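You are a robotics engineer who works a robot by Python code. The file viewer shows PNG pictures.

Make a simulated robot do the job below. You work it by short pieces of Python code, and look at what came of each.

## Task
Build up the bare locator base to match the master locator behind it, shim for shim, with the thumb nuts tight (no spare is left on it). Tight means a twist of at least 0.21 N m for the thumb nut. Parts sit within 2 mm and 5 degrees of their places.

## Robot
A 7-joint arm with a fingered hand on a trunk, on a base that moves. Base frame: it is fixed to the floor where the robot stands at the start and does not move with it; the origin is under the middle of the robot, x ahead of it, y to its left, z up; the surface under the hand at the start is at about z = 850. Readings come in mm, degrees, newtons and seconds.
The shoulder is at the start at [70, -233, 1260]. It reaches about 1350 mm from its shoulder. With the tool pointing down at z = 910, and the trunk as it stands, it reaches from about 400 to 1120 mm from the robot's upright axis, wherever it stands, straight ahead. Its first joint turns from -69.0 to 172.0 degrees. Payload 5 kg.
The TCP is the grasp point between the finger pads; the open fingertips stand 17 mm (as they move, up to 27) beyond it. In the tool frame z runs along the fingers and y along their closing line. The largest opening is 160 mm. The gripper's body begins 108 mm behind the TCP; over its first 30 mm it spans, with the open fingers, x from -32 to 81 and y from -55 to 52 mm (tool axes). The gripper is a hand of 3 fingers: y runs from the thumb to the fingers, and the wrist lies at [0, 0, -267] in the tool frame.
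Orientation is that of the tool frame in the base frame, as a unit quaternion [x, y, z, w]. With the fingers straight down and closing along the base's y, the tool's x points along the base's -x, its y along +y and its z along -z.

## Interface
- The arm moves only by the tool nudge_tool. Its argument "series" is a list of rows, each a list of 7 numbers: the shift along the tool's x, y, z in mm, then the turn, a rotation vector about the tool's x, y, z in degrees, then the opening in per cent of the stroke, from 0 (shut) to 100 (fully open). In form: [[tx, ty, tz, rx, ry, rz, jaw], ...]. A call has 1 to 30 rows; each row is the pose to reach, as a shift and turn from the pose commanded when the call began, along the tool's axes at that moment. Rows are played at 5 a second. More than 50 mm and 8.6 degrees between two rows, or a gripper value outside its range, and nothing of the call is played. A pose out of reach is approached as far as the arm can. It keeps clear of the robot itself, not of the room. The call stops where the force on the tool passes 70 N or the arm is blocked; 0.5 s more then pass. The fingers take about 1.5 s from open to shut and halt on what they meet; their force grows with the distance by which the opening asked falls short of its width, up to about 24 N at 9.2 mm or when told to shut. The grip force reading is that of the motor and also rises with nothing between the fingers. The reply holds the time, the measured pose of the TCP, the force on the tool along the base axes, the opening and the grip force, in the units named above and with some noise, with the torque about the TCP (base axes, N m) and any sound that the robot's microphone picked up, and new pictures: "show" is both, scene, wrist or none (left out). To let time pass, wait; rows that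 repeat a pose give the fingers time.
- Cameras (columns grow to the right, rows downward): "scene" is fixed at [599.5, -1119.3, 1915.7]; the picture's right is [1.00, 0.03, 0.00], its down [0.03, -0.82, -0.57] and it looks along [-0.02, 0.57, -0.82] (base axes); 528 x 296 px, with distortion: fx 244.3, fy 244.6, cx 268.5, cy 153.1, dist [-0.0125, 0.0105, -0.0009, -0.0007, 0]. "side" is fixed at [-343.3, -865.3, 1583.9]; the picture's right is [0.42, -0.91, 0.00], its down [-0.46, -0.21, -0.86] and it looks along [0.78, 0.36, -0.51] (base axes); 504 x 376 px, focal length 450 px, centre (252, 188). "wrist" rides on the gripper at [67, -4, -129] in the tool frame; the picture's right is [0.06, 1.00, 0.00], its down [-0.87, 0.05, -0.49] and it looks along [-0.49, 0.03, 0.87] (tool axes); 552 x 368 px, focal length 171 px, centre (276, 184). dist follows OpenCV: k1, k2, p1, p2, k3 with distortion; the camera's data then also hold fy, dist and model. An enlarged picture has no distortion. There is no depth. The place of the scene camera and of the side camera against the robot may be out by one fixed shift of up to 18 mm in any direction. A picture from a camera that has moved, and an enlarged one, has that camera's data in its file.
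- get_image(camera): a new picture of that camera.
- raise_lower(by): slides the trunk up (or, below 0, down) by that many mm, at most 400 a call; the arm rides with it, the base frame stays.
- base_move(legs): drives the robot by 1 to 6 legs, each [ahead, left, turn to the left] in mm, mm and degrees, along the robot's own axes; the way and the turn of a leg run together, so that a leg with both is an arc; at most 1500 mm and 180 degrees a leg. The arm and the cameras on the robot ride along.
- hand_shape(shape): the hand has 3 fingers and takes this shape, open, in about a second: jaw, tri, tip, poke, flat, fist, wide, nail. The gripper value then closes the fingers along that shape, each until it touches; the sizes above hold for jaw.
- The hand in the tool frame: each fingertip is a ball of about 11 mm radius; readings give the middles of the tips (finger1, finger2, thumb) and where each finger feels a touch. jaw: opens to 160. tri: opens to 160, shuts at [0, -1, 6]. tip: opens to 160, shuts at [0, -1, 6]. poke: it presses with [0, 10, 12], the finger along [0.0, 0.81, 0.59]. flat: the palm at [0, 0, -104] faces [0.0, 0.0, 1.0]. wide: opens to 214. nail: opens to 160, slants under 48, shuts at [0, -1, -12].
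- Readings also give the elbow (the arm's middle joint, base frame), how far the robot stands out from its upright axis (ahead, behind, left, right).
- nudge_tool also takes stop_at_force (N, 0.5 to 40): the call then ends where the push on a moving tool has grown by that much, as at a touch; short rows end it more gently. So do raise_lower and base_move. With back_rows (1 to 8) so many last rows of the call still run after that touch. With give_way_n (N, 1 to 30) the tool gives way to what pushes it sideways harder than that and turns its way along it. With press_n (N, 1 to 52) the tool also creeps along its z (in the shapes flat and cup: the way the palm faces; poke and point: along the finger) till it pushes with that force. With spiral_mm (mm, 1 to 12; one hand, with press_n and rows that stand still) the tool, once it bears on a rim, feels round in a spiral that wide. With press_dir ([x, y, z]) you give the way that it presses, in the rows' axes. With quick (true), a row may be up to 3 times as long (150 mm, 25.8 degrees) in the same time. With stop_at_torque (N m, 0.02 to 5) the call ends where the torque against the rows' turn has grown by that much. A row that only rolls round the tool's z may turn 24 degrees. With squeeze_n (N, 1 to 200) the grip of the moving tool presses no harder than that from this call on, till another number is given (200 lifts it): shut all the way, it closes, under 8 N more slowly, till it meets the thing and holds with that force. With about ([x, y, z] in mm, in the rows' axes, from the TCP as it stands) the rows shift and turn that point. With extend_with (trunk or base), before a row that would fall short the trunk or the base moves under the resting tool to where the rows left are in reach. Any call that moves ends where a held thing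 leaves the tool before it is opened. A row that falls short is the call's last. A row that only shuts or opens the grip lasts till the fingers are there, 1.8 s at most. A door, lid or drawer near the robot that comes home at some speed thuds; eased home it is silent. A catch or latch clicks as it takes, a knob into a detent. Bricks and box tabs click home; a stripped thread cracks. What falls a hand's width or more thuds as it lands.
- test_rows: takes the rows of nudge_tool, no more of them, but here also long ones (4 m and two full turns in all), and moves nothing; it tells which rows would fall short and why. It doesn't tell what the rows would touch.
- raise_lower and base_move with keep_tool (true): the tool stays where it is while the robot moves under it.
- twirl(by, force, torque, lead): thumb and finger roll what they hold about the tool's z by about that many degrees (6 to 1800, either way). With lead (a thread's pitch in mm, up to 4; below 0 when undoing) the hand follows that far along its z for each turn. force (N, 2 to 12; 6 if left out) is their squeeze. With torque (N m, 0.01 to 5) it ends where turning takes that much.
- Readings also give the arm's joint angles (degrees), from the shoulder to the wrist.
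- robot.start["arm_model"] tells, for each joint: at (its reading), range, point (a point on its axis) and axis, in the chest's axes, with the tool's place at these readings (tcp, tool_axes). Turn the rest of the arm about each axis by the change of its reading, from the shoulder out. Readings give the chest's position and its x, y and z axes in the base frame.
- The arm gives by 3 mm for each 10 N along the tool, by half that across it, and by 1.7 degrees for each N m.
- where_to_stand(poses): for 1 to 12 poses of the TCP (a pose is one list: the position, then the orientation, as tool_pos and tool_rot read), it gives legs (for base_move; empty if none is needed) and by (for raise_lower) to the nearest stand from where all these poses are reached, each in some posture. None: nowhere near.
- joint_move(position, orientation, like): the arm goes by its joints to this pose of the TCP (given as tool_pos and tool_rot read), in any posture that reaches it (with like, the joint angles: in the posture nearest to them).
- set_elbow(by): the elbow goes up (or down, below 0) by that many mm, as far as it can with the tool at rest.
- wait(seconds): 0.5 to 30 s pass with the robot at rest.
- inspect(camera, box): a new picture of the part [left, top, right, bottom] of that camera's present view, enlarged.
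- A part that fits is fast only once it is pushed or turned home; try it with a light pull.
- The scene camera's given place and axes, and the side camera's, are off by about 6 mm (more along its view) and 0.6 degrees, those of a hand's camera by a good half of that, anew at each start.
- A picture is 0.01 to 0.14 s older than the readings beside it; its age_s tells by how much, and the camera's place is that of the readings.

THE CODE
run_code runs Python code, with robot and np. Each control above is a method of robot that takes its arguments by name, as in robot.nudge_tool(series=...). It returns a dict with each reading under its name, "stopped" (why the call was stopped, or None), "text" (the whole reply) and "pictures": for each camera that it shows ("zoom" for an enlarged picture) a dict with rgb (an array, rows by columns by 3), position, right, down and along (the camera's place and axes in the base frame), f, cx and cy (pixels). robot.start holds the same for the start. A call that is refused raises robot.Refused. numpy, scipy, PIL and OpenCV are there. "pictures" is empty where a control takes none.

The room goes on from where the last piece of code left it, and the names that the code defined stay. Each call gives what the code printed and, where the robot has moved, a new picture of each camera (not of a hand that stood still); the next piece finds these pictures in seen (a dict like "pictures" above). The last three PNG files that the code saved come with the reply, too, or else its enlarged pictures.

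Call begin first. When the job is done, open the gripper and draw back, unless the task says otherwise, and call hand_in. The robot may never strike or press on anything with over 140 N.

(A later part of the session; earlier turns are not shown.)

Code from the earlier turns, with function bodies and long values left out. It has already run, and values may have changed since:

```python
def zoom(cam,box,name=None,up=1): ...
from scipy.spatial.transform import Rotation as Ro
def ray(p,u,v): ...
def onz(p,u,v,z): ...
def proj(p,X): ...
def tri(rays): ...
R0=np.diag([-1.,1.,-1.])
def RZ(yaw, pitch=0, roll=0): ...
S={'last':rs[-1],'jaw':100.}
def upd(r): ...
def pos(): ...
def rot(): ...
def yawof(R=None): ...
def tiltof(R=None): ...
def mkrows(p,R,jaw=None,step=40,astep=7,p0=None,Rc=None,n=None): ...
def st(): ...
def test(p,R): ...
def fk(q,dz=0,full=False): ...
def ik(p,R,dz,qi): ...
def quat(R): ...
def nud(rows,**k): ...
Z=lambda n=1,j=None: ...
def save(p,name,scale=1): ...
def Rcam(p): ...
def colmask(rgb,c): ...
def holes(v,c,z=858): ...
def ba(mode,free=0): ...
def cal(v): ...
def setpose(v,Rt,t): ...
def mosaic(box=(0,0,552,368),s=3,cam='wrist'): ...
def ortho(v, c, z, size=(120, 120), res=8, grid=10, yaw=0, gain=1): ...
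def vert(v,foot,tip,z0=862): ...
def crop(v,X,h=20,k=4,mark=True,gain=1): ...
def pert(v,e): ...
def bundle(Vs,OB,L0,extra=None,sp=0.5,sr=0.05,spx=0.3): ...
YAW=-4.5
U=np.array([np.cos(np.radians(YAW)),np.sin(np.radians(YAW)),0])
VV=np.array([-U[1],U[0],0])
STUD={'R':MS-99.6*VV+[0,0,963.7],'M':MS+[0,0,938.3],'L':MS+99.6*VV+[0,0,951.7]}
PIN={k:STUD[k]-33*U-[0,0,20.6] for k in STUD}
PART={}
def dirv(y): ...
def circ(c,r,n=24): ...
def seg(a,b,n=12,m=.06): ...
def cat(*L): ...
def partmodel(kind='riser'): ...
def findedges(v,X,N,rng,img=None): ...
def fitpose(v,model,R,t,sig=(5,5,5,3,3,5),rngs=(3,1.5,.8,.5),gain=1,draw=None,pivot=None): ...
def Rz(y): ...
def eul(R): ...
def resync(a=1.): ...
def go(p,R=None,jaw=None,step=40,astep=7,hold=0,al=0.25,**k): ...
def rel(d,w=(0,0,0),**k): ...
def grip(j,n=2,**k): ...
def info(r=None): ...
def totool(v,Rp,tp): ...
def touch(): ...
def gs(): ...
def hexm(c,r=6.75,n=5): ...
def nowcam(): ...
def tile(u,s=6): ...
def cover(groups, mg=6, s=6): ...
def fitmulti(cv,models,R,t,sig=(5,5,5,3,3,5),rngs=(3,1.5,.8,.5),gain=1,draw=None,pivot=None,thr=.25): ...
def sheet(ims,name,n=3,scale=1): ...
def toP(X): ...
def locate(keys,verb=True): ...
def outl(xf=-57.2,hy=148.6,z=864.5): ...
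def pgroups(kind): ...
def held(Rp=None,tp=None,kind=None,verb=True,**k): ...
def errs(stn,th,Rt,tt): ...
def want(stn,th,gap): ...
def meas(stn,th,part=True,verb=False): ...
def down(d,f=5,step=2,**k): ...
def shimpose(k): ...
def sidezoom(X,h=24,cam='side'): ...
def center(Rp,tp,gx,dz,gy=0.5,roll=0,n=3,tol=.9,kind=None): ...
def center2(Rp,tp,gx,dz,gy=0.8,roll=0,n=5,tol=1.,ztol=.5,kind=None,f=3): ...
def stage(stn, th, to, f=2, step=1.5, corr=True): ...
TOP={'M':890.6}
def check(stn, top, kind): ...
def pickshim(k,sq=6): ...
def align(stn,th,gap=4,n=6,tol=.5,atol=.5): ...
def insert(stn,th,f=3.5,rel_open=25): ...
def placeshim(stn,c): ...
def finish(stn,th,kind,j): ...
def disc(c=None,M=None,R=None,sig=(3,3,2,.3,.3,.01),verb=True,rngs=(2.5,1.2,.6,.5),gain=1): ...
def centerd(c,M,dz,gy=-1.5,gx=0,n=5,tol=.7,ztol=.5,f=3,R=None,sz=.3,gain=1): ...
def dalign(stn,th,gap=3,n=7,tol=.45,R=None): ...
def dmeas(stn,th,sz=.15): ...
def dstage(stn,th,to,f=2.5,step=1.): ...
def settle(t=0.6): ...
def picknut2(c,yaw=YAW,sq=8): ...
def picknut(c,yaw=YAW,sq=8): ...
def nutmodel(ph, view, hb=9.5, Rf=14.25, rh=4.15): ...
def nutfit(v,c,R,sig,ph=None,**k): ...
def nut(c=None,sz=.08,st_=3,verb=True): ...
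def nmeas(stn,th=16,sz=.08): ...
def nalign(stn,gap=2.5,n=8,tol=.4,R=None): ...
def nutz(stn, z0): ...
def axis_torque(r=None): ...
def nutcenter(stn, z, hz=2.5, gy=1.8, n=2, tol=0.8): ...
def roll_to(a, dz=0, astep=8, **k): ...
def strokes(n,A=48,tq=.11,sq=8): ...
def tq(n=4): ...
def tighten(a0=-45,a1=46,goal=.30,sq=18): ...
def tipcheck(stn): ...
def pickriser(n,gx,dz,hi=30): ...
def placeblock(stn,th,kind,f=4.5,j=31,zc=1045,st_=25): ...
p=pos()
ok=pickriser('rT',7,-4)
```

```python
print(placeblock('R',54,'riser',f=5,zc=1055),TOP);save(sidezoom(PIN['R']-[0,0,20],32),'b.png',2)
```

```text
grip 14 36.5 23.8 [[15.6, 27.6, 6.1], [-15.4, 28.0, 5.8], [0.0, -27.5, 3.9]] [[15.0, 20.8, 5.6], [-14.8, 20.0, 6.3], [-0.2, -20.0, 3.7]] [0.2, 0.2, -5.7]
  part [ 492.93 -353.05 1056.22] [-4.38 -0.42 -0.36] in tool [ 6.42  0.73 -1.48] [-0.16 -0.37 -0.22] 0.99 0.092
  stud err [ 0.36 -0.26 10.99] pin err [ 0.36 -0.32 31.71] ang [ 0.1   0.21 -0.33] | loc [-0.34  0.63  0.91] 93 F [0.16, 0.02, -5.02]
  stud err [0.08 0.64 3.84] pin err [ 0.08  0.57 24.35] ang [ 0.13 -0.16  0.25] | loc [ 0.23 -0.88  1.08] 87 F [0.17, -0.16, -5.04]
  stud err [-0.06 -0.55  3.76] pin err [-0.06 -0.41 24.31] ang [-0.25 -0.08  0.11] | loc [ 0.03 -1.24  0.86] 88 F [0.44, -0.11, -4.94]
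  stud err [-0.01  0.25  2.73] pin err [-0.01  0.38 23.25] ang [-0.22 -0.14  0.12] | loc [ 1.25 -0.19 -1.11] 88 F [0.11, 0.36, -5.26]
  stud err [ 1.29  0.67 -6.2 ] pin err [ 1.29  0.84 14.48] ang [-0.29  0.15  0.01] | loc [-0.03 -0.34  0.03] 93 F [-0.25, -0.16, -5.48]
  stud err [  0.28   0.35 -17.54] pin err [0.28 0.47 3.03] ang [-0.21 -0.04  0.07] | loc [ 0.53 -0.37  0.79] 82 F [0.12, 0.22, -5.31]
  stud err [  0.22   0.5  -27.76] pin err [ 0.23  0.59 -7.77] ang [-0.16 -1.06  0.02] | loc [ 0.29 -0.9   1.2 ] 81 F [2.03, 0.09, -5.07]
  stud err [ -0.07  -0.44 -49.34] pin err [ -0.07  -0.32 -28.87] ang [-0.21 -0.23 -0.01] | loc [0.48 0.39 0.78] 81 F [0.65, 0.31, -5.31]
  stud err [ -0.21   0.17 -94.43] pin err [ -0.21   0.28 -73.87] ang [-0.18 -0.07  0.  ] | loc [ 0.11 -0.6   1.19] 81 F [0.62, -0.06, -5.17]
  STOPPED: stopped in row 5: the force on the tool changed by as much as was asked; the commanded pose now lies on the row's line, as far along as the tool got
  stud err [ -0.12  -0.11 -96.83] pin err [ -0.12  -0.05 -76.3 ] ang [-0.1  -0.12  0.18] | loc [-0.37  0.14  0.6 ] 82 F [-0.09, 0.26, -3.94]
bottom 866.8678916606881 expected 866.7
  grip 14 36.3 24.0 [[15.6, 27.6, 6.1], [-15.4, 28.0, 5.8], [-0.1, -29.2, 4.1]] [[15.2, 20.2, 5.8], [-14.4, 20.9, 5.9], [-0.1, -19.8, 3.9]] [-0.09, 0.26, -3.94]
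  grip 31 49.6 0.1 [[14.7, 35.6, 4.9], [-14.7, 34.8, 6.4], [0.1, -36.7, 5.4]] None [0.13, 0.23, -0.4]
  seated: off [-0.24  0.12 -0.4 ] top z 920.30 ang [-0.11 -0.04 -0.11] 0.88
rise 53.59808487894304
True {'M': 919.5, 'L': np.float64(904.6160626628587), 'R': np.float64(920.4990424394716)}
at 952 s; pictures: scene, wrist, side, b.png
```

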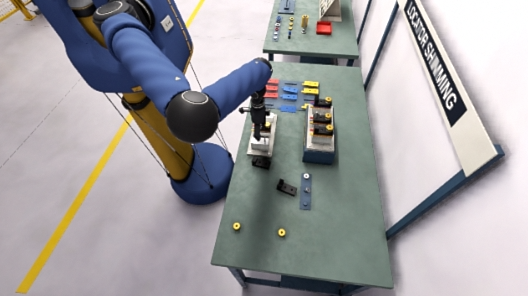

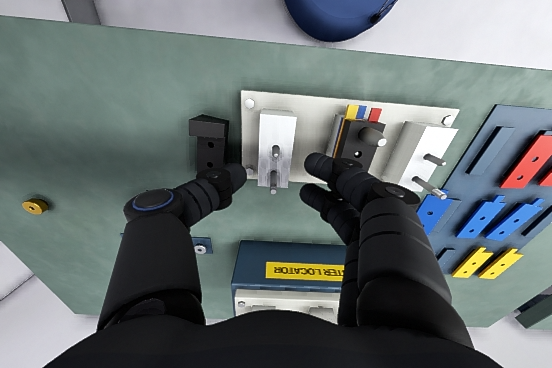

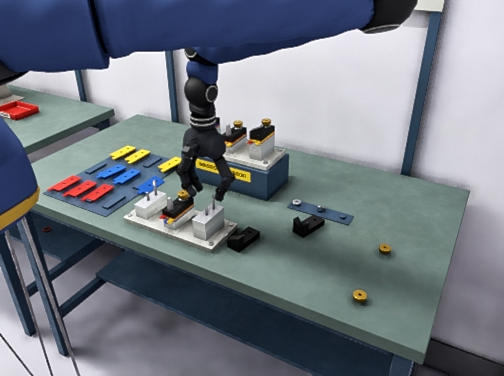

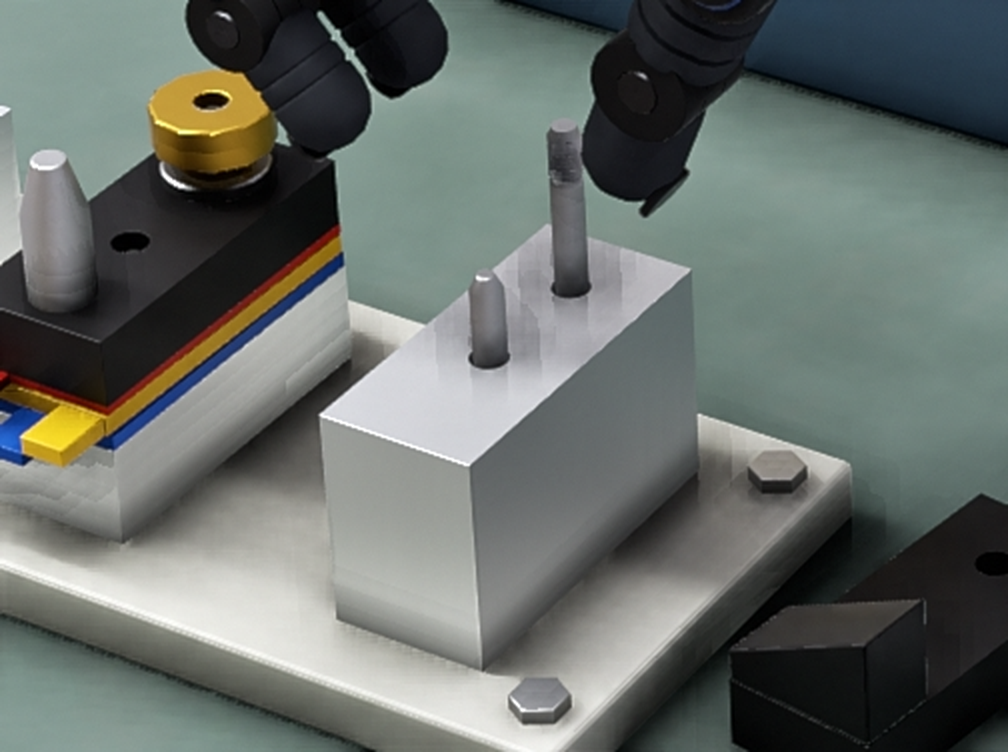

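```python
p=pos();go([p[0],p[1],1040],step=25)
upd(robot.hand_shape(shape='nail'));grip(25,2,squeeze_n=200);resync()
go([540,-100,1030],YAW,step=40)
if pickshim('y3'): print(placeshim('L','y'),TOP)
save(sidezoom(PIN['L']-[0,0,15],26),'b.png',2)
```

```text
part [785.16 105.   864.15] [-4.47  0.02 -0.09] in tool [10.31  1.84 10.01] [ 0.22 -0.01  0.03] 1.0 0.104
  part [785.35 104.41 865.6 ] [-4.48  0.11 -0.06] in tool [ 7.6  -1.55  6.51] [0.22 0.01 0.04] 1.0 0.107
  part [785.33 104.42 865.59] [-4.47  0.08 -0.06] in tool [ 7.62 -1.55  6.52] [ 0.23 -0.01  0.03] 1.0 0.107
  part [786.03 105.35 864.87] [-4.5   0.03 -0.03] in tool [ 8.12  0.14 -1.57] [-0.12  0.13 -0.07] 1.0 0.105
  part [786.6  104.58 864.62] [-4.47  0.08  0.  ] in tool [ 8.16 -1.14 -1.9 ] [-0.13  0.14 -0.05] 1.0 0.106
  part [785.37 105.13 864.44] [-4.54  0.05 -0.04] in tool [ 7.87 -1.   -2.71] [-0.13  0.13 -0.08] 1.0 0.104
before closing [ 7.87 -1.   -2.71]
  grip 0 31.9 5.5 [[14.8, 25.9, -12.2], [-14.6, 25.9, -12.2], [-0.1, -28.5, -13.2]] [[17.4, 19.7, -2.5], [-14.0, 19.3, -3.4], [-2.0, -21.2, -1.4]] [0.07, 0.08, 0.72]
  part [784.89 104.72 864.57] [-4.56  0.09 -0.83] in tool [ 8.13 -0.3  -2.23] [-0.09  0.18 -0.89] 0.93 0.104
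  grip 0 31.4 6.0 [[14.8, 25.9, -12.2], [-14.6, 25.9, -12.2], [0.0, -28.1, -13.1]] [[14.4, 20.0, -2.5], [-15.7, 19.8, -2.2], [0.5, -20.2, -2.4]] [-0.27, 0.11, 0.0]
  part [784.99 106.23 869.98] [-4.21  0.25 -1.59] in tool [ 8.14 -0.17 -1.66] [ 0.07  0.32 -1.66] 0.93 0.099
held ok True
  grip 0 30.8 5.6 [[14.8, 25.9, -12.2], [-14.6, 25.9, -12.2], [0.3, -28.9, -13.9]] [[14.7, 18.8, -2.3], [-15.1, 19.3, -2.9], [0.5, -21.6, -1.9]] [-0.1, 0.1, -1.0]
  part [ 510.42 -152.99 1010.56] [-4.17 -0.47 -0.93] in tool [ 7.97 -0.48 -1.2 ] [ 0.11 -0.36 -1.01] 0.89 0.074
  stud err [-0.48 -2.43 12.41] pin err [-0.48 -2.24 32.93] ang [-0.33 -0.14  0.19] | loc [-1.43 -0.24  1.44] 82 F [0.16, 0.34, -0.31]
  stud err [ 0.01 -0.23  3.5 ] pin err [ 0.01 -0.33 24.07] ang [ 0.19 -0.05  0.14] | loc [-0.05 -0.21  1.3 ] 81 F [0.5, -0.28, -0.71]
  stud err [ 0.07 -0.38 -5.54] pin err [ 0.07 -0.48 15.03] ang [ 0.18 -0.05  0.23] | loc [-0.3   0.55 -0.08] 81 F [-0.65, 0.19, -0.35]
  stud err [  0.5   -0.27 -16.84] pin err [ 0.5  -0.37  3.72] ang [ 0.17 -0.08  0.2 ] | loc [ 0.4  -1.07  1.11] 89 F [0.13, -0.02, -0.13]
  stud err [ -0.19   0.53 -28.98] pin err [-0.19  0.45 -8.47] ang [ 0.14 -0.15  0.35] | loc [ 0.07 -1.03  0.05] 88 F [0.04, 0.04, -0.28]
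  stud err [  0.27   0.58 -42.74] pin err [  0.27   0.46 -22.27] ang [ 0.2  -0.23  0.37] | loc [-0.22  0.31  0.96] 63 F [-0.25, -0.19, -0.61]
  STOPPED: stopped in row 7: the force on the tool changed by as much as was asked; the commanded pose now lies on the row's line, as far along as the tool got
  stud err [ -0.19   0.54 -46.72] pin err [ -0.19   0.52 -26.21] ang [ 0.04 -0.15 -0.09] | loc [ 0.58 -0.41  0.64] 56 F [-0.13, 0.2, 0.58]
bottom 904.9818072189177 expected 904.6160626628587
  grip 0 31.0 5.8 [[14.3, 24.5, -11.9], [-14.6, 25.5, -11.5], [0.3, -28.9, -13.9]] [[16.0, 19.0, -2.0], [-16.6, 19.2, -1.5], [-1.1, -20.9, -2.3]] [-0.13, 0.2, 0.58]
  grip 25 38.0 0.1 [[15.1, 30.3, -11.9], [-14.7, 29.7, -12.2], [0.1, -32.5, -13.1]] None [-0.2, -0.13, 0.23]
  seated: off [-0.41  0.48  0.06] top z 909.68 ang [ 0.02  0.18 -0.14] 0.78
rise 5.062697652280349
True {'M': 919.5, 'L': np.float64(909.6474114889988), 'R': np.float64(920.4990424394716)}
at 999 s; pictures: scene, wrist, side, b.png
```

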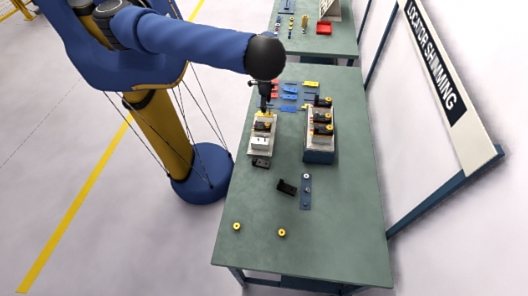

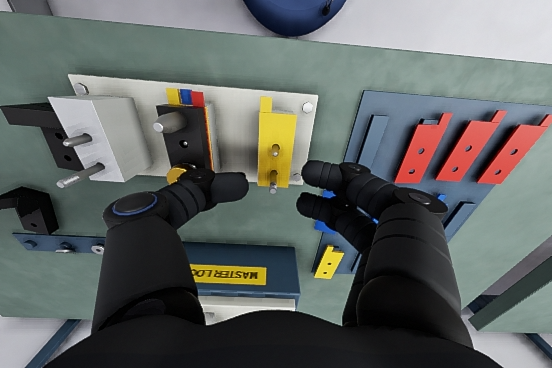

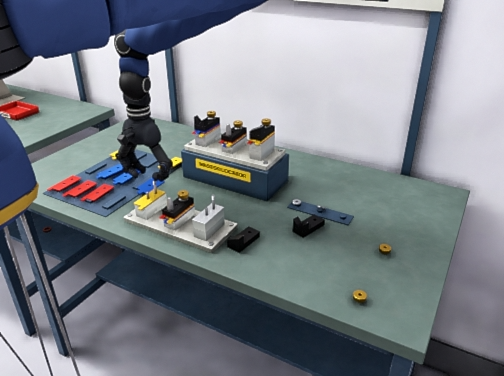

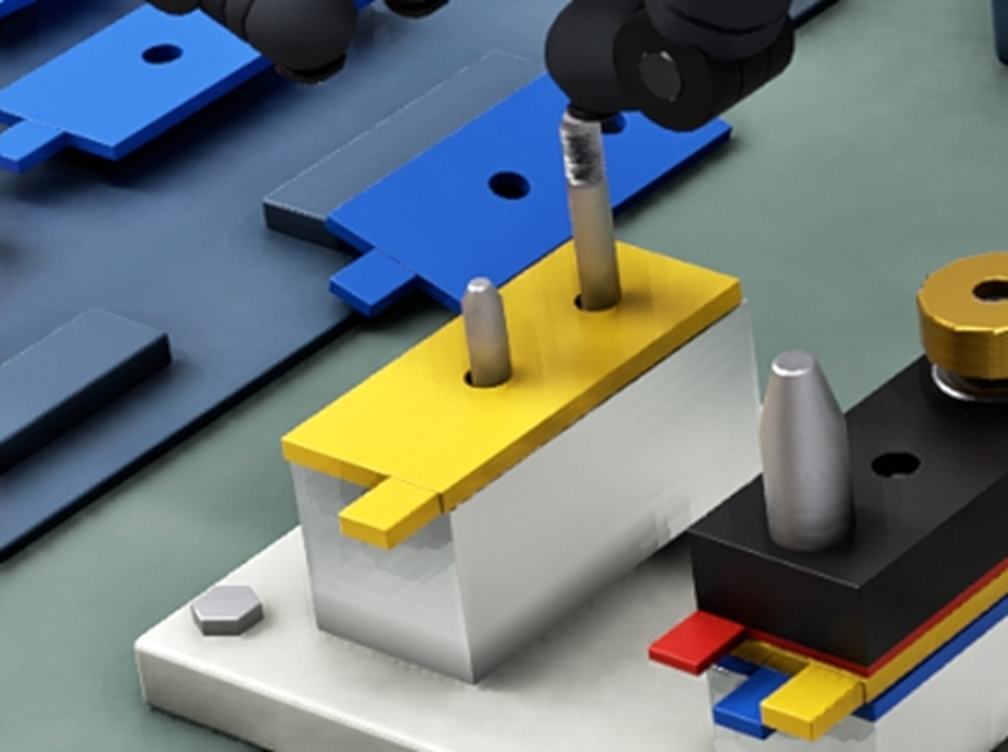

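```python
if pickshim('r2'): print(placeshim('L','r'),TOP)
save(sidezoom(PIN['L']-[0,0,15],26),'b.png',2)
```

```text
part [529.01  57.87 862.75] [-1.15 -0.01 -0.06] in tool [ 8.18  0.58 14.19] [ 0.06 -0.38 -0.09] 0.97 0.102
  part [530.15  58.62 862.91] [-1.19 -0.02 -0.12] in tool [ 8.66 -1.43  4.53] [ 0.08  0.03 -0.19] 0.97 0.101
  part [530.13  58.62 862.94] [-1.19 -0.02 -0.13] in tool [ 8.68 -1.44  4.51] [ 0.07  0.04 -0.21] 0.96 0.095
  part [529.9   58.37 864.44] [-1.2  -0.09 -0.11] in tool [ 7.31 -0.69 -0.81] [ 0.07  0.01 -0.22] 0.98 0.102
  part [529.78  58.78 863.5 ] [-1.09 -0.07 -0.11] in tool [ 8.24 -0.67 -0.74] [ 0.07 -0.    0.25] 0.99 0.1
  part [530.47  57.84 862.45] [-1.2   0.   -0.11] in tool [ 7.22 -1.07 -1.81] [ 0.07 -0.08 -0.31] 0.96 0.099
before closing [ 7.22 -1.07 -1.81]
  grip 0 31.7 6.0 [[15.3, 25.5, -12.1], [-14.6, 26.7, -11.5], [-0.3, -28.0, -12.7]] [[14.5, 19.9, -2.3], [-14.6, 19.9, -1.7], [0.1, -19.5, -2.0]] [0.17, 0.01, 0.74]
  part [530.46  58.7  862.58] [-1.18  0.06 -1.26] in tool [ 7.26 -0.12 -1.63] [ 0.1  -0.03 -1.48] 0.93 0.107
  grip 0 31.2 6.3 [[15.3, 25.5, -12.1], [-14.6, 26.7, -11.5], [-0.3, -28.0, -12.7]] [[15.1, 20.0, -2.1], [-15.0, 20.2, -1.4], [0.0, -20.3, -2.8]] [0.34, -0.15, -0.55]
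  part [530.03  60.19 868.74] [-1.11  0.05 -1.17] in tool [ 7.15 -0.13 -1.49] [ 0.09  0.03 -1.47] 0.9 0.096
held ok True
  grip 0 31.2 6.1 [[15.3, 25.5, -12.1], [-14.6, 26.7, -11.5], [-0.3, -28.0, -12.7]] [[15.3, 20.7, -1.5], [-14.7, 20.1, -1.7], [0.3, -20.4, -2.2]] [-0.2, 0.4, -0.2]
  part [ 509.03 -154.61 1010.72] [-4.56 -0.03 -1.37] in tool [ 6.99 -0.14 -1.27] [ 0.11  0.03 -1.36] 0.83 0.063
  stud err [-0.84 -0.53 11.41] pin err [-0.84 -0.5  32.05] ang [-0.05  0.06 -0.12] | loc [-0.38 -0.68  0.3 ] 77 F [-0.13, 0.22, -0.3]
  stud err [0.18 0.04 4.29] pin err [ 0.18  0.12 24.89] ang [-0.13  0.   -0.18] | loc [-1.04 -0.15  0.88] 73 F [-0.03, -0.01, -0.24]
  stud err [ 0.98  0.66 -7.06] pin err [ 0.98  0.72 13.61] ang [-0.12  0.11 -0.21] | loc [0.5 0.2 0.9] 72 F [-0.05, -0.35, -0.34]
  stud err [  1.04   0.15 -16.43] pin err [1.04 0.23 4.2 ] ang [-0.13  0.06 -0.19] | loc [ 0.63 -0.1   1.02] 85 F [-0.18, -0.3, -0.44]
  stud err [  0.64  -0.04 -28.89] pin err [ 0.64  0.03 -8.17] ang [-0.12  0.2  -0.08] | loc [-0.64 -0.97  1.25] 79 F [0.06, -0.06, -0.48]
  stud err [  0.09  -0.18 -39.16] pin err [  0.09  -0.13 -18.49] ang [-0.08  0.12 -0.18] | loc [-0.08  0.21  1.34] 62 F [-0.1, -0.15, -0.28]
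  STOPPED: stopped in row 5: the force on the tool changed by as much as was asked; the commanded pose now lies on the row's line, as far along as the tool got
  stud err [  0.07  -0.25 -42.25] pin err [  0.07  -0.2  -21.55] ang [-0.08  0.17 -0.07] | loc [ 0.26 -1.54  1.28] 56 F [0.35, -0.1, 0.72]
bottom 909.4480222908333 expected 909.6474114889988
  grip 0 31.2 5.7 [[15.3, 25.5, -12.1], [-14.6, 26.7, -11.5], [-0.3, -28.0, -12.7]] [[15.3, 20.2, -2.3], [-14.4, 20.5, -2.2], [0.0, -19.6, -1.6]] [0.35, -0.1, 0.72]
  grip 25 36.6 0.1 [[14.7, 29.6, -10.7], [-15.6, 29.8, -11.0], [-0.3, -31.7, -12.7]] None [-0.13, -0.38, 0.29]
  seated: off [-0.46 -0.35 -0.03] top z 912.62 ang [-0.05  0.27 -0.02] 0.8
rise 2.9701624065049828
True {'M': 919.5, 'L': np.float64(912.6324926922514), 'R': np.float64(920.4990424394716)}
at 1037 s; pictures: scene, wrist, side, b.png
```

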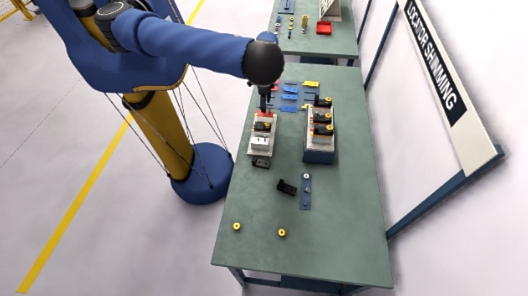

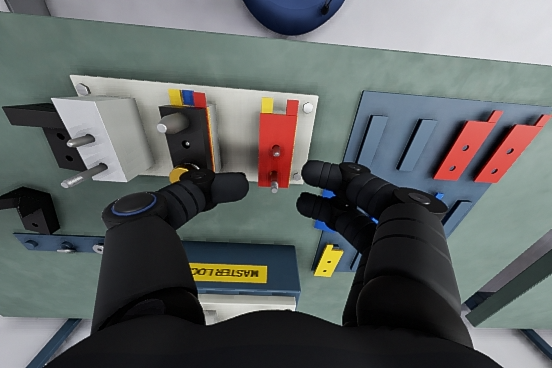

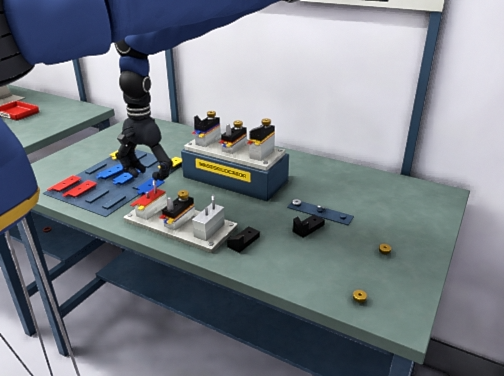

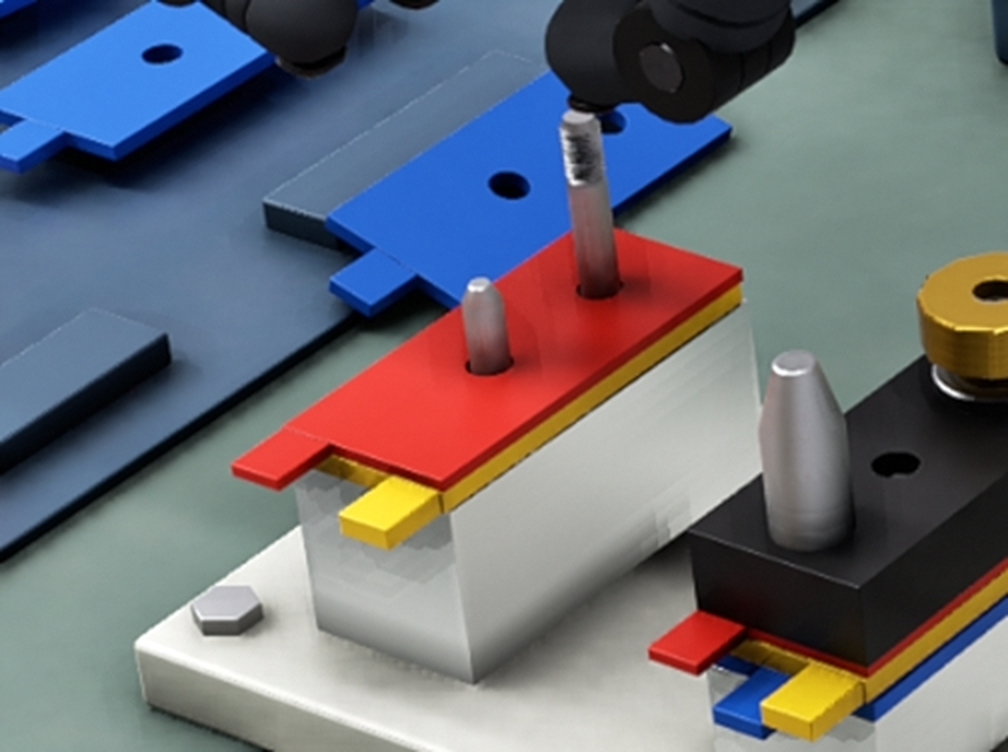

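```python
p=pos();go([p[0],p[1],1000],step=25);go([600,-30,1000],YAW);grip(45,1);go([655,-40,915],YAW,step=25);settle()
v=mosaic((184,61.33,368,245.3),s=6);save(ortho(v,(655,-40),858,size=(140,110),res=7,grid=10),'a.png')
```

```text
at 1043 s; pictures: scene, wrist, side, a.png
```

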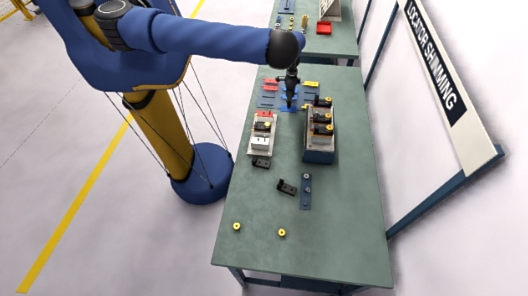

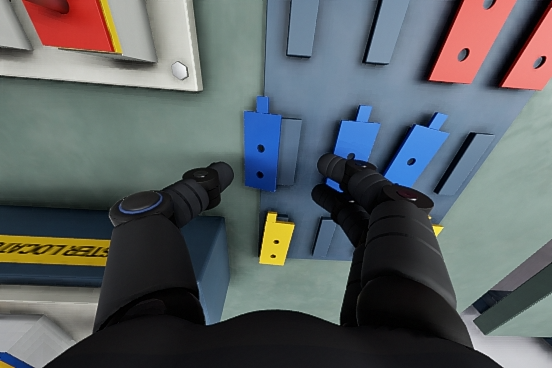

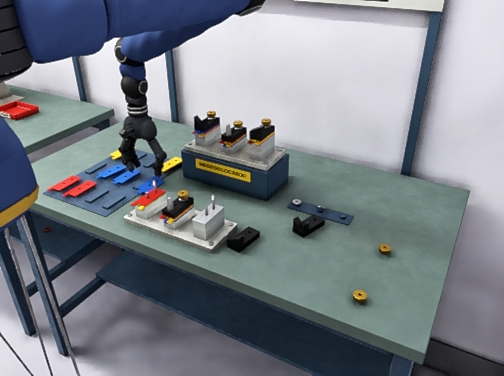

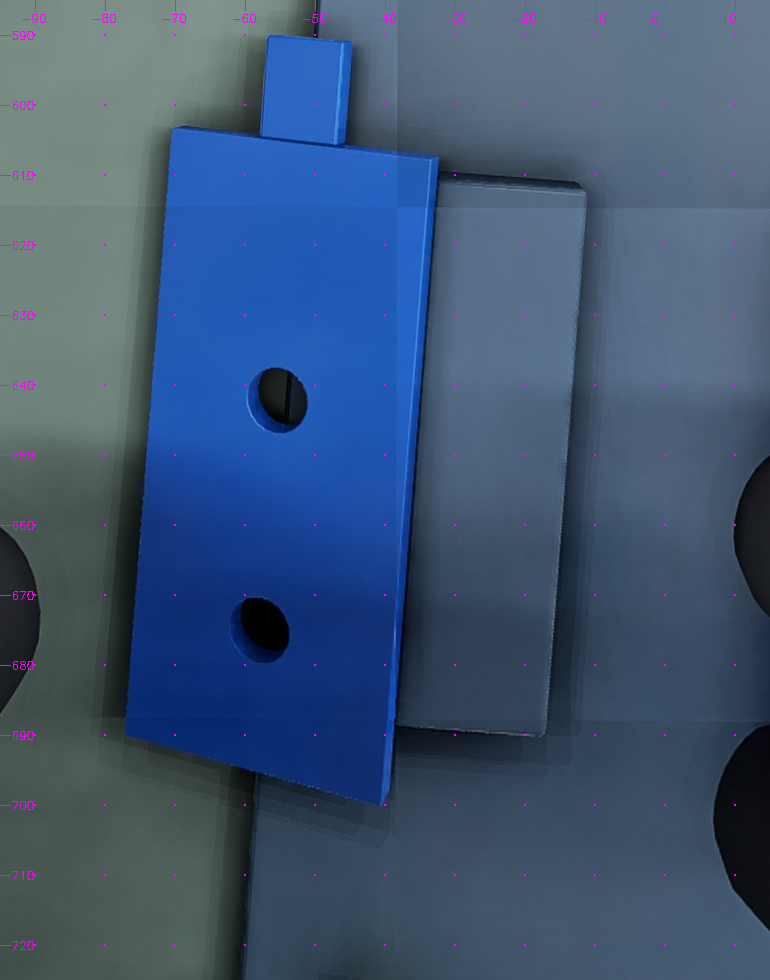

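```python
Rp0=Rz(-4.2)@Ro.from_euler('x',15,degrees=True).as_matrix()
v,Rp,tp,inf=held(Rp0,np.array([642.3,-55.3,859.]),'shim');v,Rp,tp,inf=held(Rp,tp)
ims=S['held']
def center3(Rp,tp,gx,dz,gy=.8,droll=0,n=4,tol=.9,ztol=.5,f=3):
    for i in range(n+1):
        v,Rp,tp,inf=held(Rp,tp)
        if inf['inl']<.55: raise Exception('part not found')
        y,_,ro=eul(Rp);Rq=Rz(y)@Ro.from_euler('x',ro,degrees=True).as_matrix();Rw=Rz(y)@Ro.from_euler('x',ro+droll,degrees=True).as_matrix()@R0
        T=tp+Rq@[gx,gy,dz];d=T-v['t'];w=Ro.from_matrix(Rw@v['Rt'].T).as_rotvec(degrees=True);dl=Rq.T@d
        if (abs(dl[1])<tol and abs(dl[0])<2*tol and abs(dl[2])<ztol and np.linalg.norm(w)<.7) or i==n: break
        r=rel(d*(1 if np.linalg.norm(d)>2.5 else .75),w*(1 if np.linalg.norm(w)>2 else .8),step=8 if dz>15 else 1.5,astep=3,stop_at_force=f);settle(.5)
        if r['stopped']: gs();v,Rp,tp,inf=held(Rp,tp);break
    return v,Rp,tp,inf
grip(25,1)
v,Rp,tp,inf=center3(Rp,tp,8,20,droll=-1.5,n=2,ztol=2,tol=1.5)
v,Rp,tp,inf=center3(Rp,tp,8,5,droll=-1.5,n=2,ztol=1.5)
sheet(ims+S['held'],'a.png',2);save(sidezoom(pos(),22),'b.png',2)
```

```text
part [641.54 -54.77 860.23] [-4.66  1.34 16.92] in tool [ 10.73 -15.56  54.78] [-0.38  1.29 16.74] 0.72 0.1
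  part [641.52 -54.77 860.23] [-4.67  1.32 16.95] in tool [ 10.75 -15.55  54.78] [-0.39  1.27 16.78] 0.69 0.085
  part [641.53 -54.77 860.16] [-4.66  1.25 16.85] in tool [ 10.61 -15.45  54.66] [-0.37  1.21 16.67] 0.66 0.095
  part [642.4  -54.38 857.9 ] [-4.53  0.02 17.57] in tool [ 8.38 -1.   23.47] [ 0.32 -0.02  2.32] 0.91 0.107
  part [642.4  -53.89 857.95] [-4.47 -0.09 17.63] in tool [ 7.58 -0.16 20.05] [0.2  0.28 1.84] 0.9 0.103
  part [642.42 -53.89 857.99] [-4.42 -0.03 17.5 ] in tool [ 7.56 -0.15 20.01] [0.23 0.36 1.71] 0.88 0.099
  part [642.32 -55.08 858.65] [-4.49 -0.   17.48] in tool [ 9.24 -0.9   4.58] [-0.08  0.19  1.52] 0.94 0.099
at 1051 s; pictures: scene, wrist, side, a.png, b.png
```

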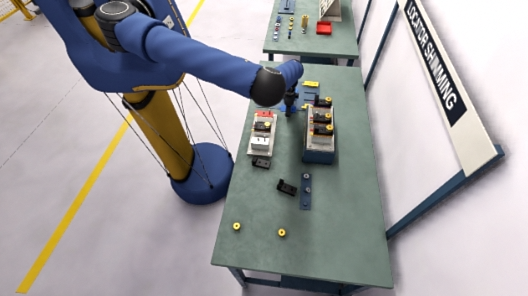

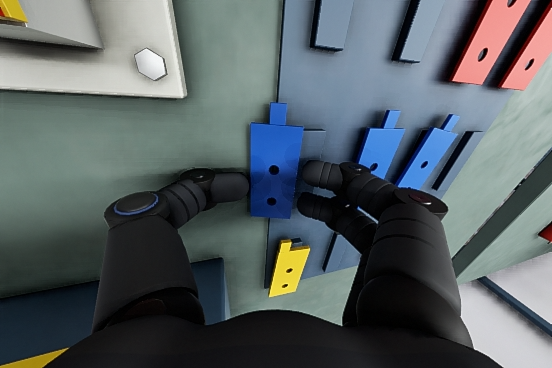

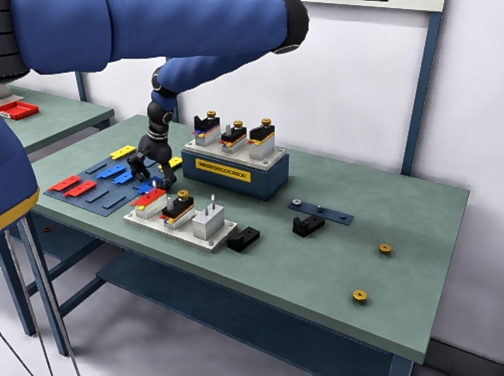

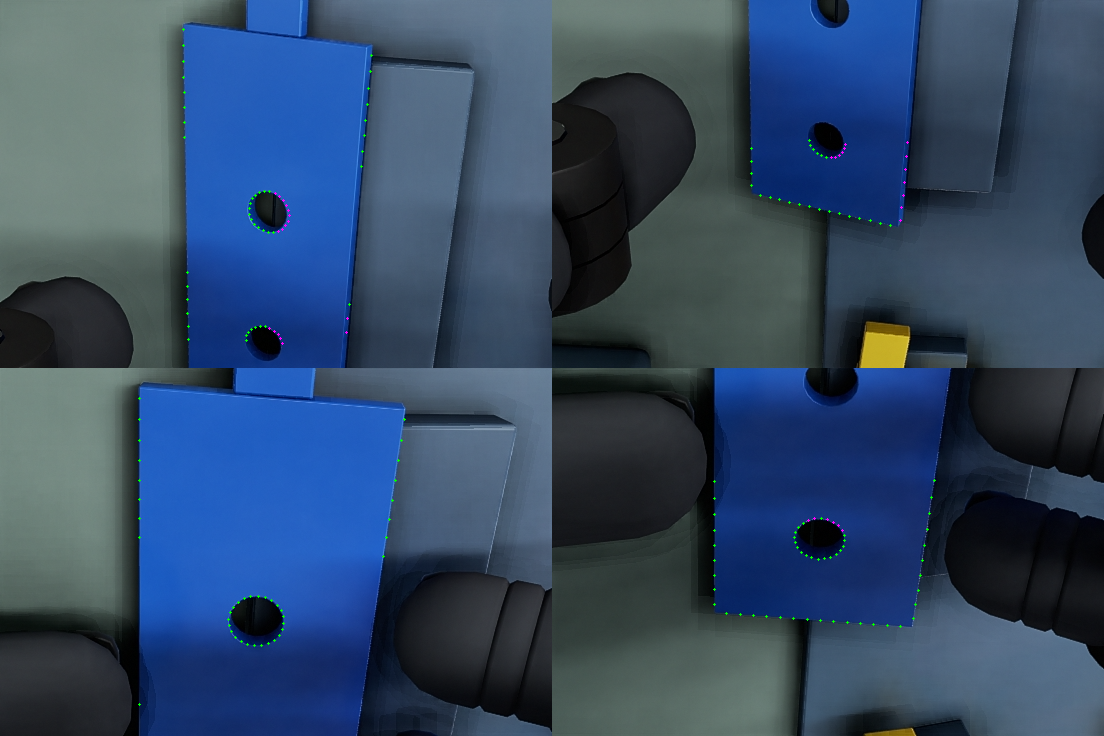

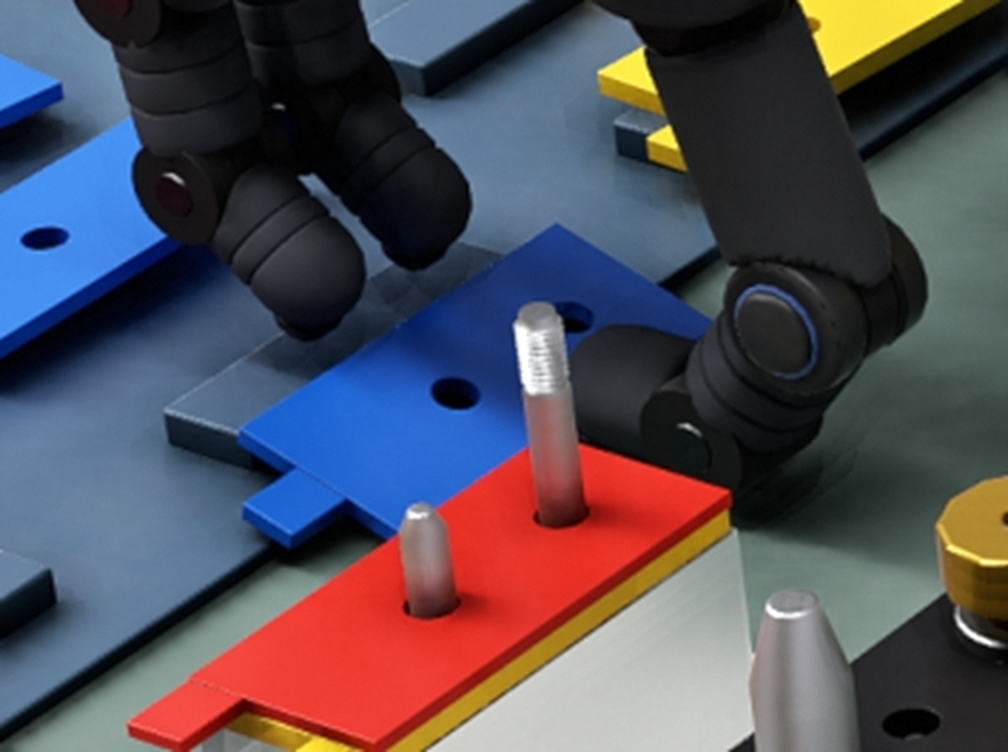

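```python
grip(23.5,1)
v,Rp,tp,inf=center3(Rp,tp,8,2.5,gy=.5,droll=-3.3,n=3,ztol=.8)
r=rel(rot()[:,2]*5.5,step=.7,stop_at_force=2.5);settle();gs();v,Rp,tp,inf=held(Rp,tp)
grip(0,3,squeeze_n=6);gs();v,Rp,tp,inf=held()
r=rel([0,0,6],step=2);settle(1);gs();v,Rp,tp,inf=held()
sheet(S['held'],'a.png',2);save(sidezoom(pos(),22),'b.png',2)
```

```text
part [642.4  -55.11 858.52] [-4.5   0.03 17.61] in tool [ 9.06 -0.9   4.67] [-0.1   0.22  1.65] 0.96 0.109
  part [643.01 -54.38 858.42] [-4.54  0.02 17.6 ] in tool [ 7.79 -0.35  3.23] [-0.03 -0.07  2.83] 0.96 0.103
  STOPPED: stopped in row 8: the force on the tool changed by as much as was asked; the commanded pose now lies on the row's line, as far along as the tool got
  grip 23.5 37.9 0.0 [[15.1, 29.0, -11.7], [-14.3, 30.3, -11.3], [0.0, -31.6, -12.8]] [None, None, [-0.8, -58.4, -7.0]] [0.35, 0.64, 1.75]
  part [642.18 -54.09 858.08] [-4.54  0.   17.54] in tool [ 7.53 -0.13 -0.08] [-0.06 -0.07  2.95] 0.99 0.115
  grip 0 0.0 6.2 [[14.8, 5.1, -12.6], [-14.2, 5.2, -12.1], [-0.5, -9.0, -14.6]] None [-0.08, -0.17, 0.53]
  part [645.92 -55.45 853.88] [-4.31  3.   10.9 ] in tool [ 3.5  -1.49  3.17] [-0.53  2.85 -3.83] 0.54 0.104
  grip 0 0.0 6.0 [[14.8, 5.1, -12.6], [-15.1, 4.9, -13.1], [-0.5, -9.0, -14.6]] None [-0.12, 0.18, 0.13]
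  part [651.62 -54.15 854.01] [-1.69  2.9  13.85] in tool [-1.41 -2.19  9.79] [ 1.95  3.39 -0.95] 0.41 0.108
at 1060 s; pictures: scene, wrist, side, a.png, b.png
```

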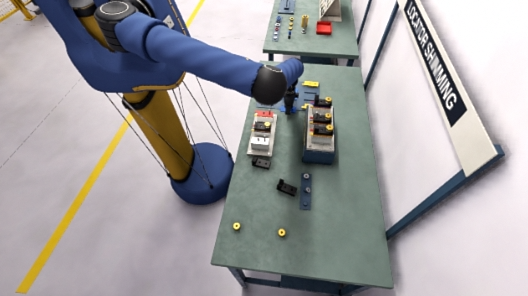

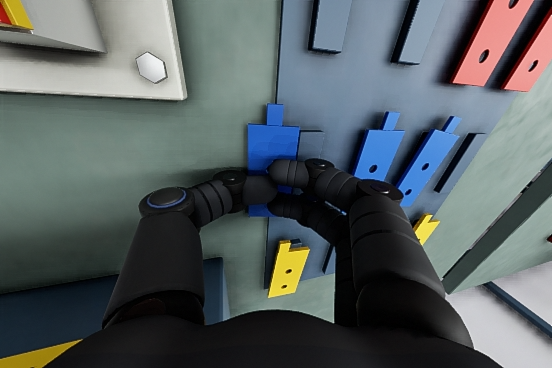

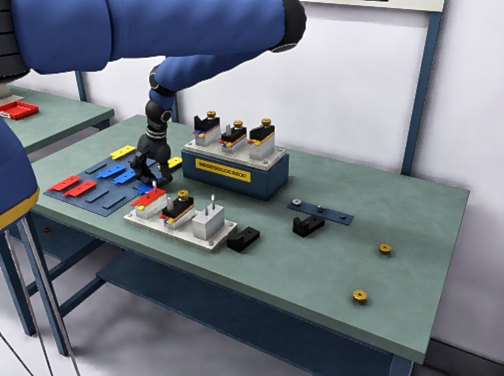

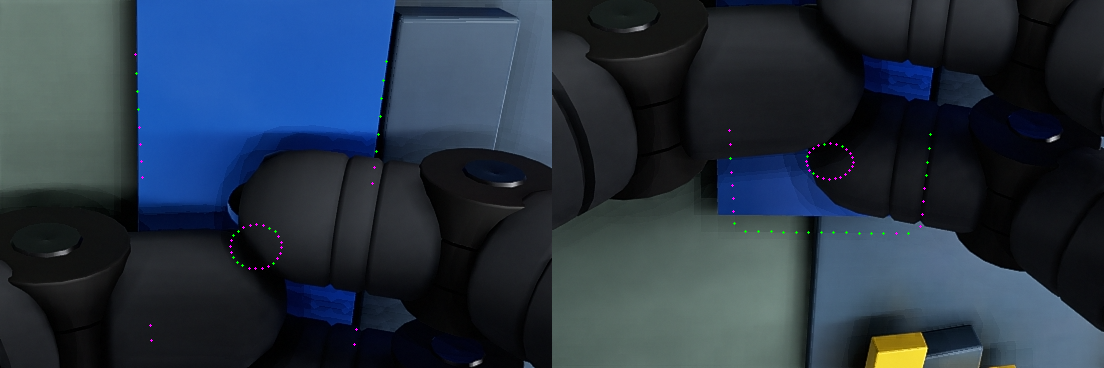

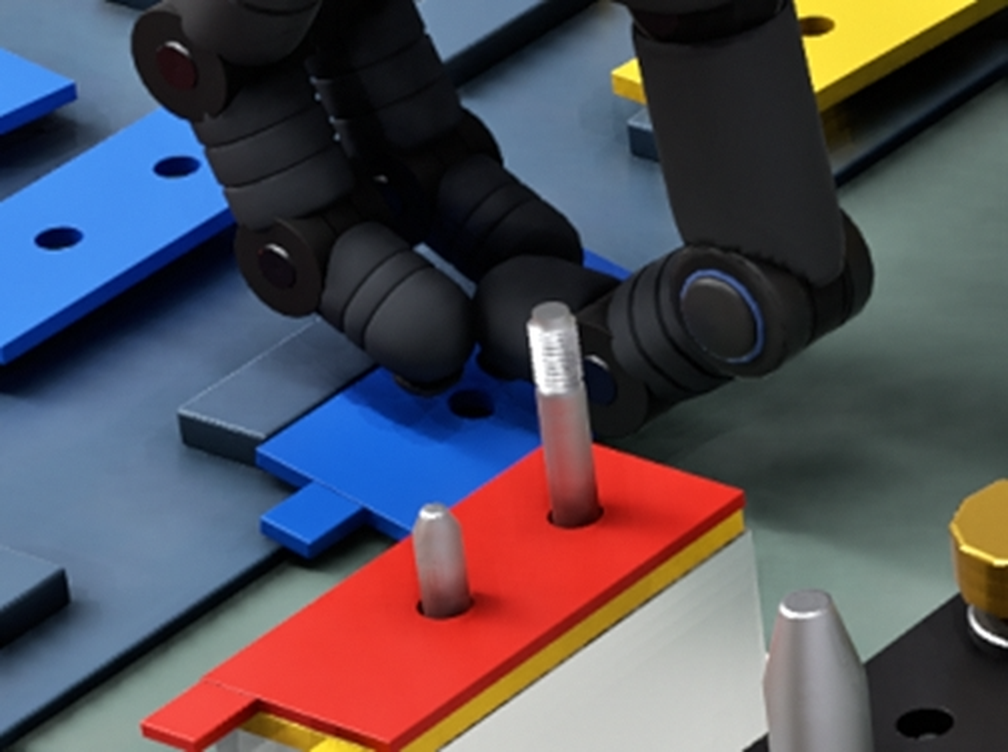

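```python
rel([0,0,20],step=5);grip(28,2);go([650,-56,885],YAW,step=10,astep=4);settle()
v=mosaic((184,92,368,214.6),s=6);save(ortho(v,(650,-45),855,size=(140,110),res=6,grid=10),'a.png')
Rp0=Rz(-4.4)@Ro.from_euler('x',8,degrees=True).as_matrix()
v,Rp,tp,inf=held(Rp0,np.array([642.3,-56.3,856.]),'shim');v,Rp,tp,inf=held(Rp,tp)
sheet(S['held'],'c.png',2);save(sidezoom(tp,18),'b.png',2)
```

```text
part [641.52 -55.03 856.19] [-4.41 -0.05 11.18] in tool [ 8.32 -0.14 28.82] [-0.11 -0.28 10.99] 0.91 0.112
  part [641.55 -55.02 856.19] [-4.38 -0.01 11.2 ] in tool [ 8.29 -0.13 28.83] [-0.08 -0.24 11.01] 0.92 0.113
at 1064 s; pictures: scene, wrist, side, a.png, c.png, b.png
```

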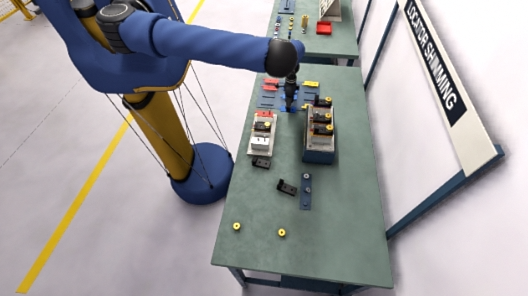

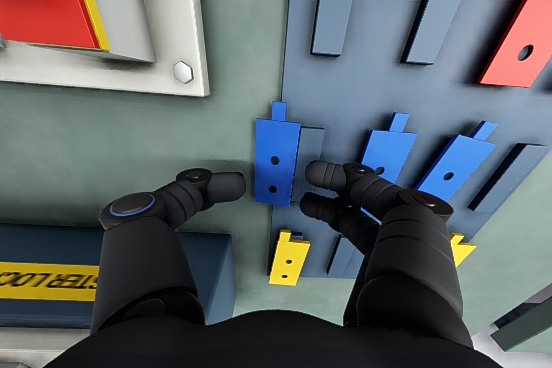

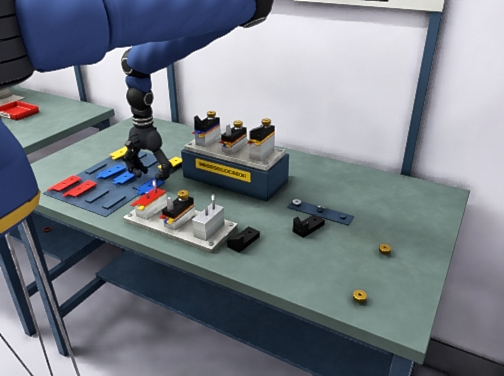

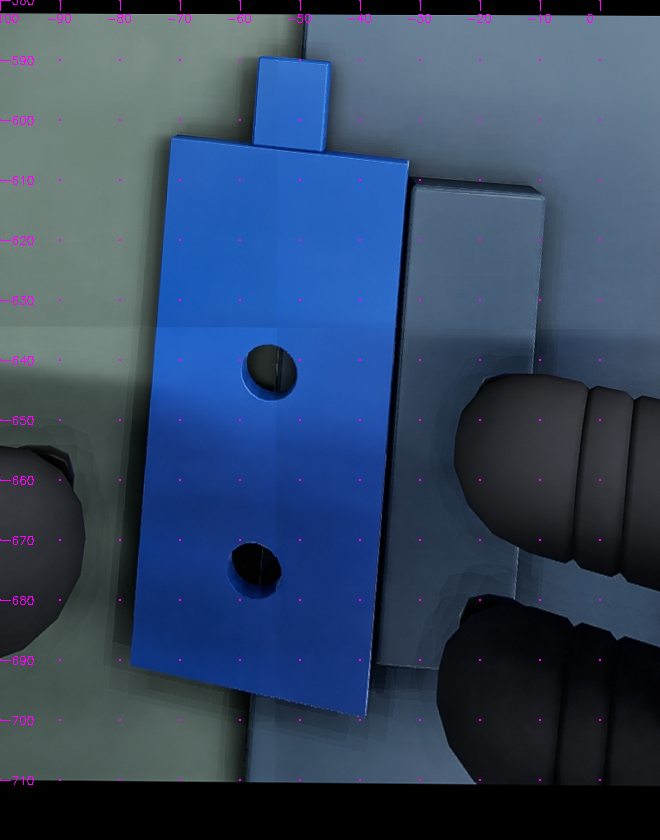

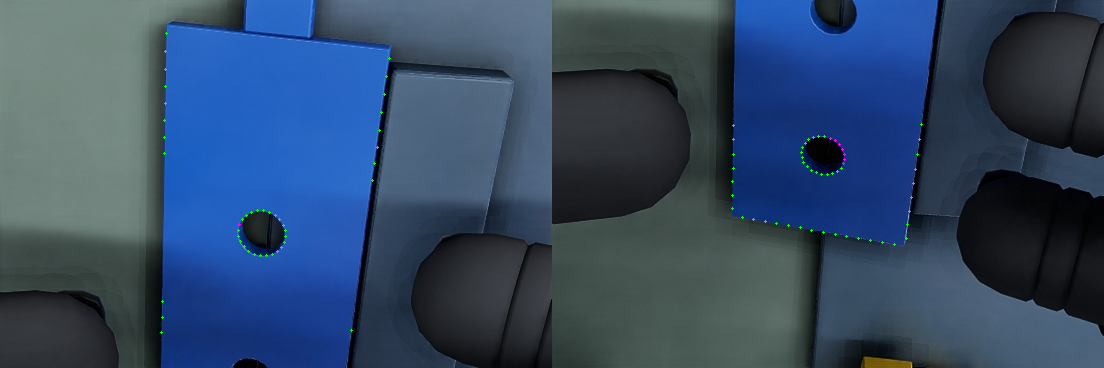

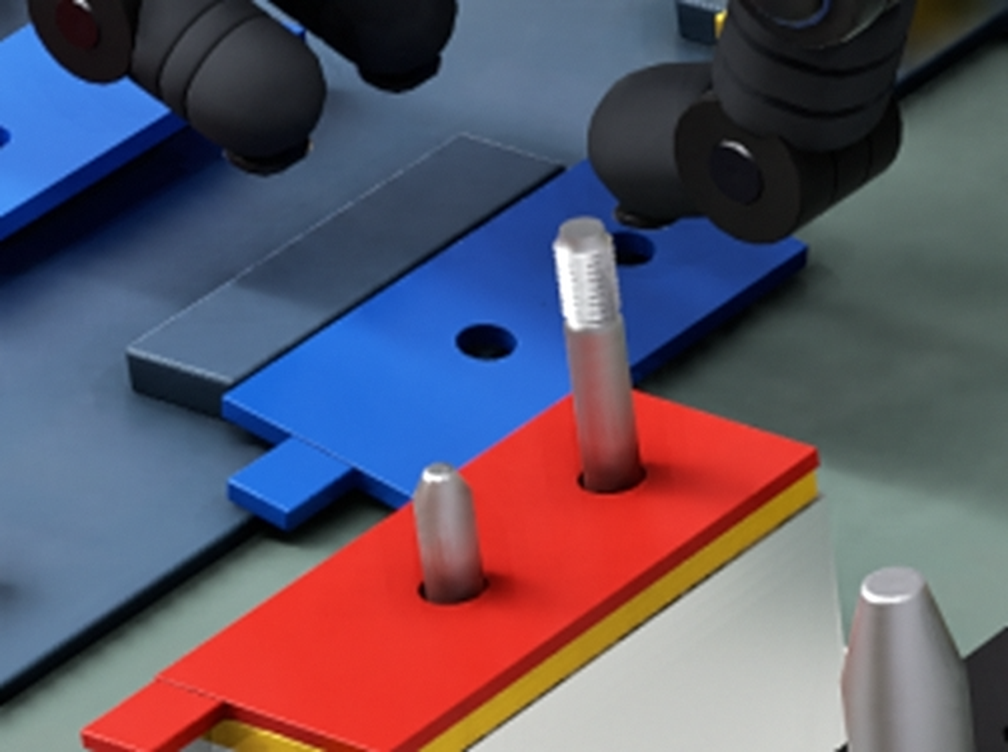

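```python
c=tp+Rp@[8,-2,0]
grip(3,2);go(c+[0,0,8],RZ(-4.4,0,-7),step=5,astep=3);settle()
r=down(10,f=2,step=1);settle();gs();st()
d=rot().T@(-VV*12);rows=[[*map(float,d*k/6),0,0,0,3.] for k in range(1,7)]
r=nud(rows,press_n=2.5);resync();gs();st()
save(sidezoom(tp,18),'b.png',2)
v=mosaic((184,92,368,214.6),s=6);save(ortho(v,(650,-55),855,size=(140,110),res=6,grid=10),'a.png')
```

```text
STOPPED: stopped in row 11: the force on the tool changed by as much as was asked; the commanded pose now lies on the row's line, as far along as the tool got
  grip 3 4.9 0.0 [[14.8, 13.0, -11.4], [-15.3, 12.7, -12.6], [-0.2, -14.3, -12.8]] None [-0.06, -0.3, 0.37]
t 1071.8 pos [648.9 -58.9 856.3] yaw -4.24 tilt [0.37 6.97] F [-0.3, 0.3, 0.9] T [0.0, 0.01, 0.0] op 4.9 gf 0.0 J [87.0, 21.5, -117.3, 100.6, -55.6, -6.9, 81.7]
  grip 3 4.1 0.2 [[15.3, 13.3, -10.8], [-15.1, 13.1, -11.4], [-0.2, -14.3, -12.8]] [[15.4, 13.1, -1.6], [-14.5, 13.7, -0.6], None] [-0.4, 0.0, 1.8]
t 1073.4 pos [649.1 -71.  854.7] yaw -4.24 tilt [0.38 7.08] F [-0.4, 0.0, 1.8] T [0.05, -0.02, 0.01] op 4.1 gf 0.2 J [86.9, 22.6, -117.4, 101.2, -55.4, -7.2, 81.0]
at 1073 s; pictures: scene, wrist, side, b.png, a.png
```

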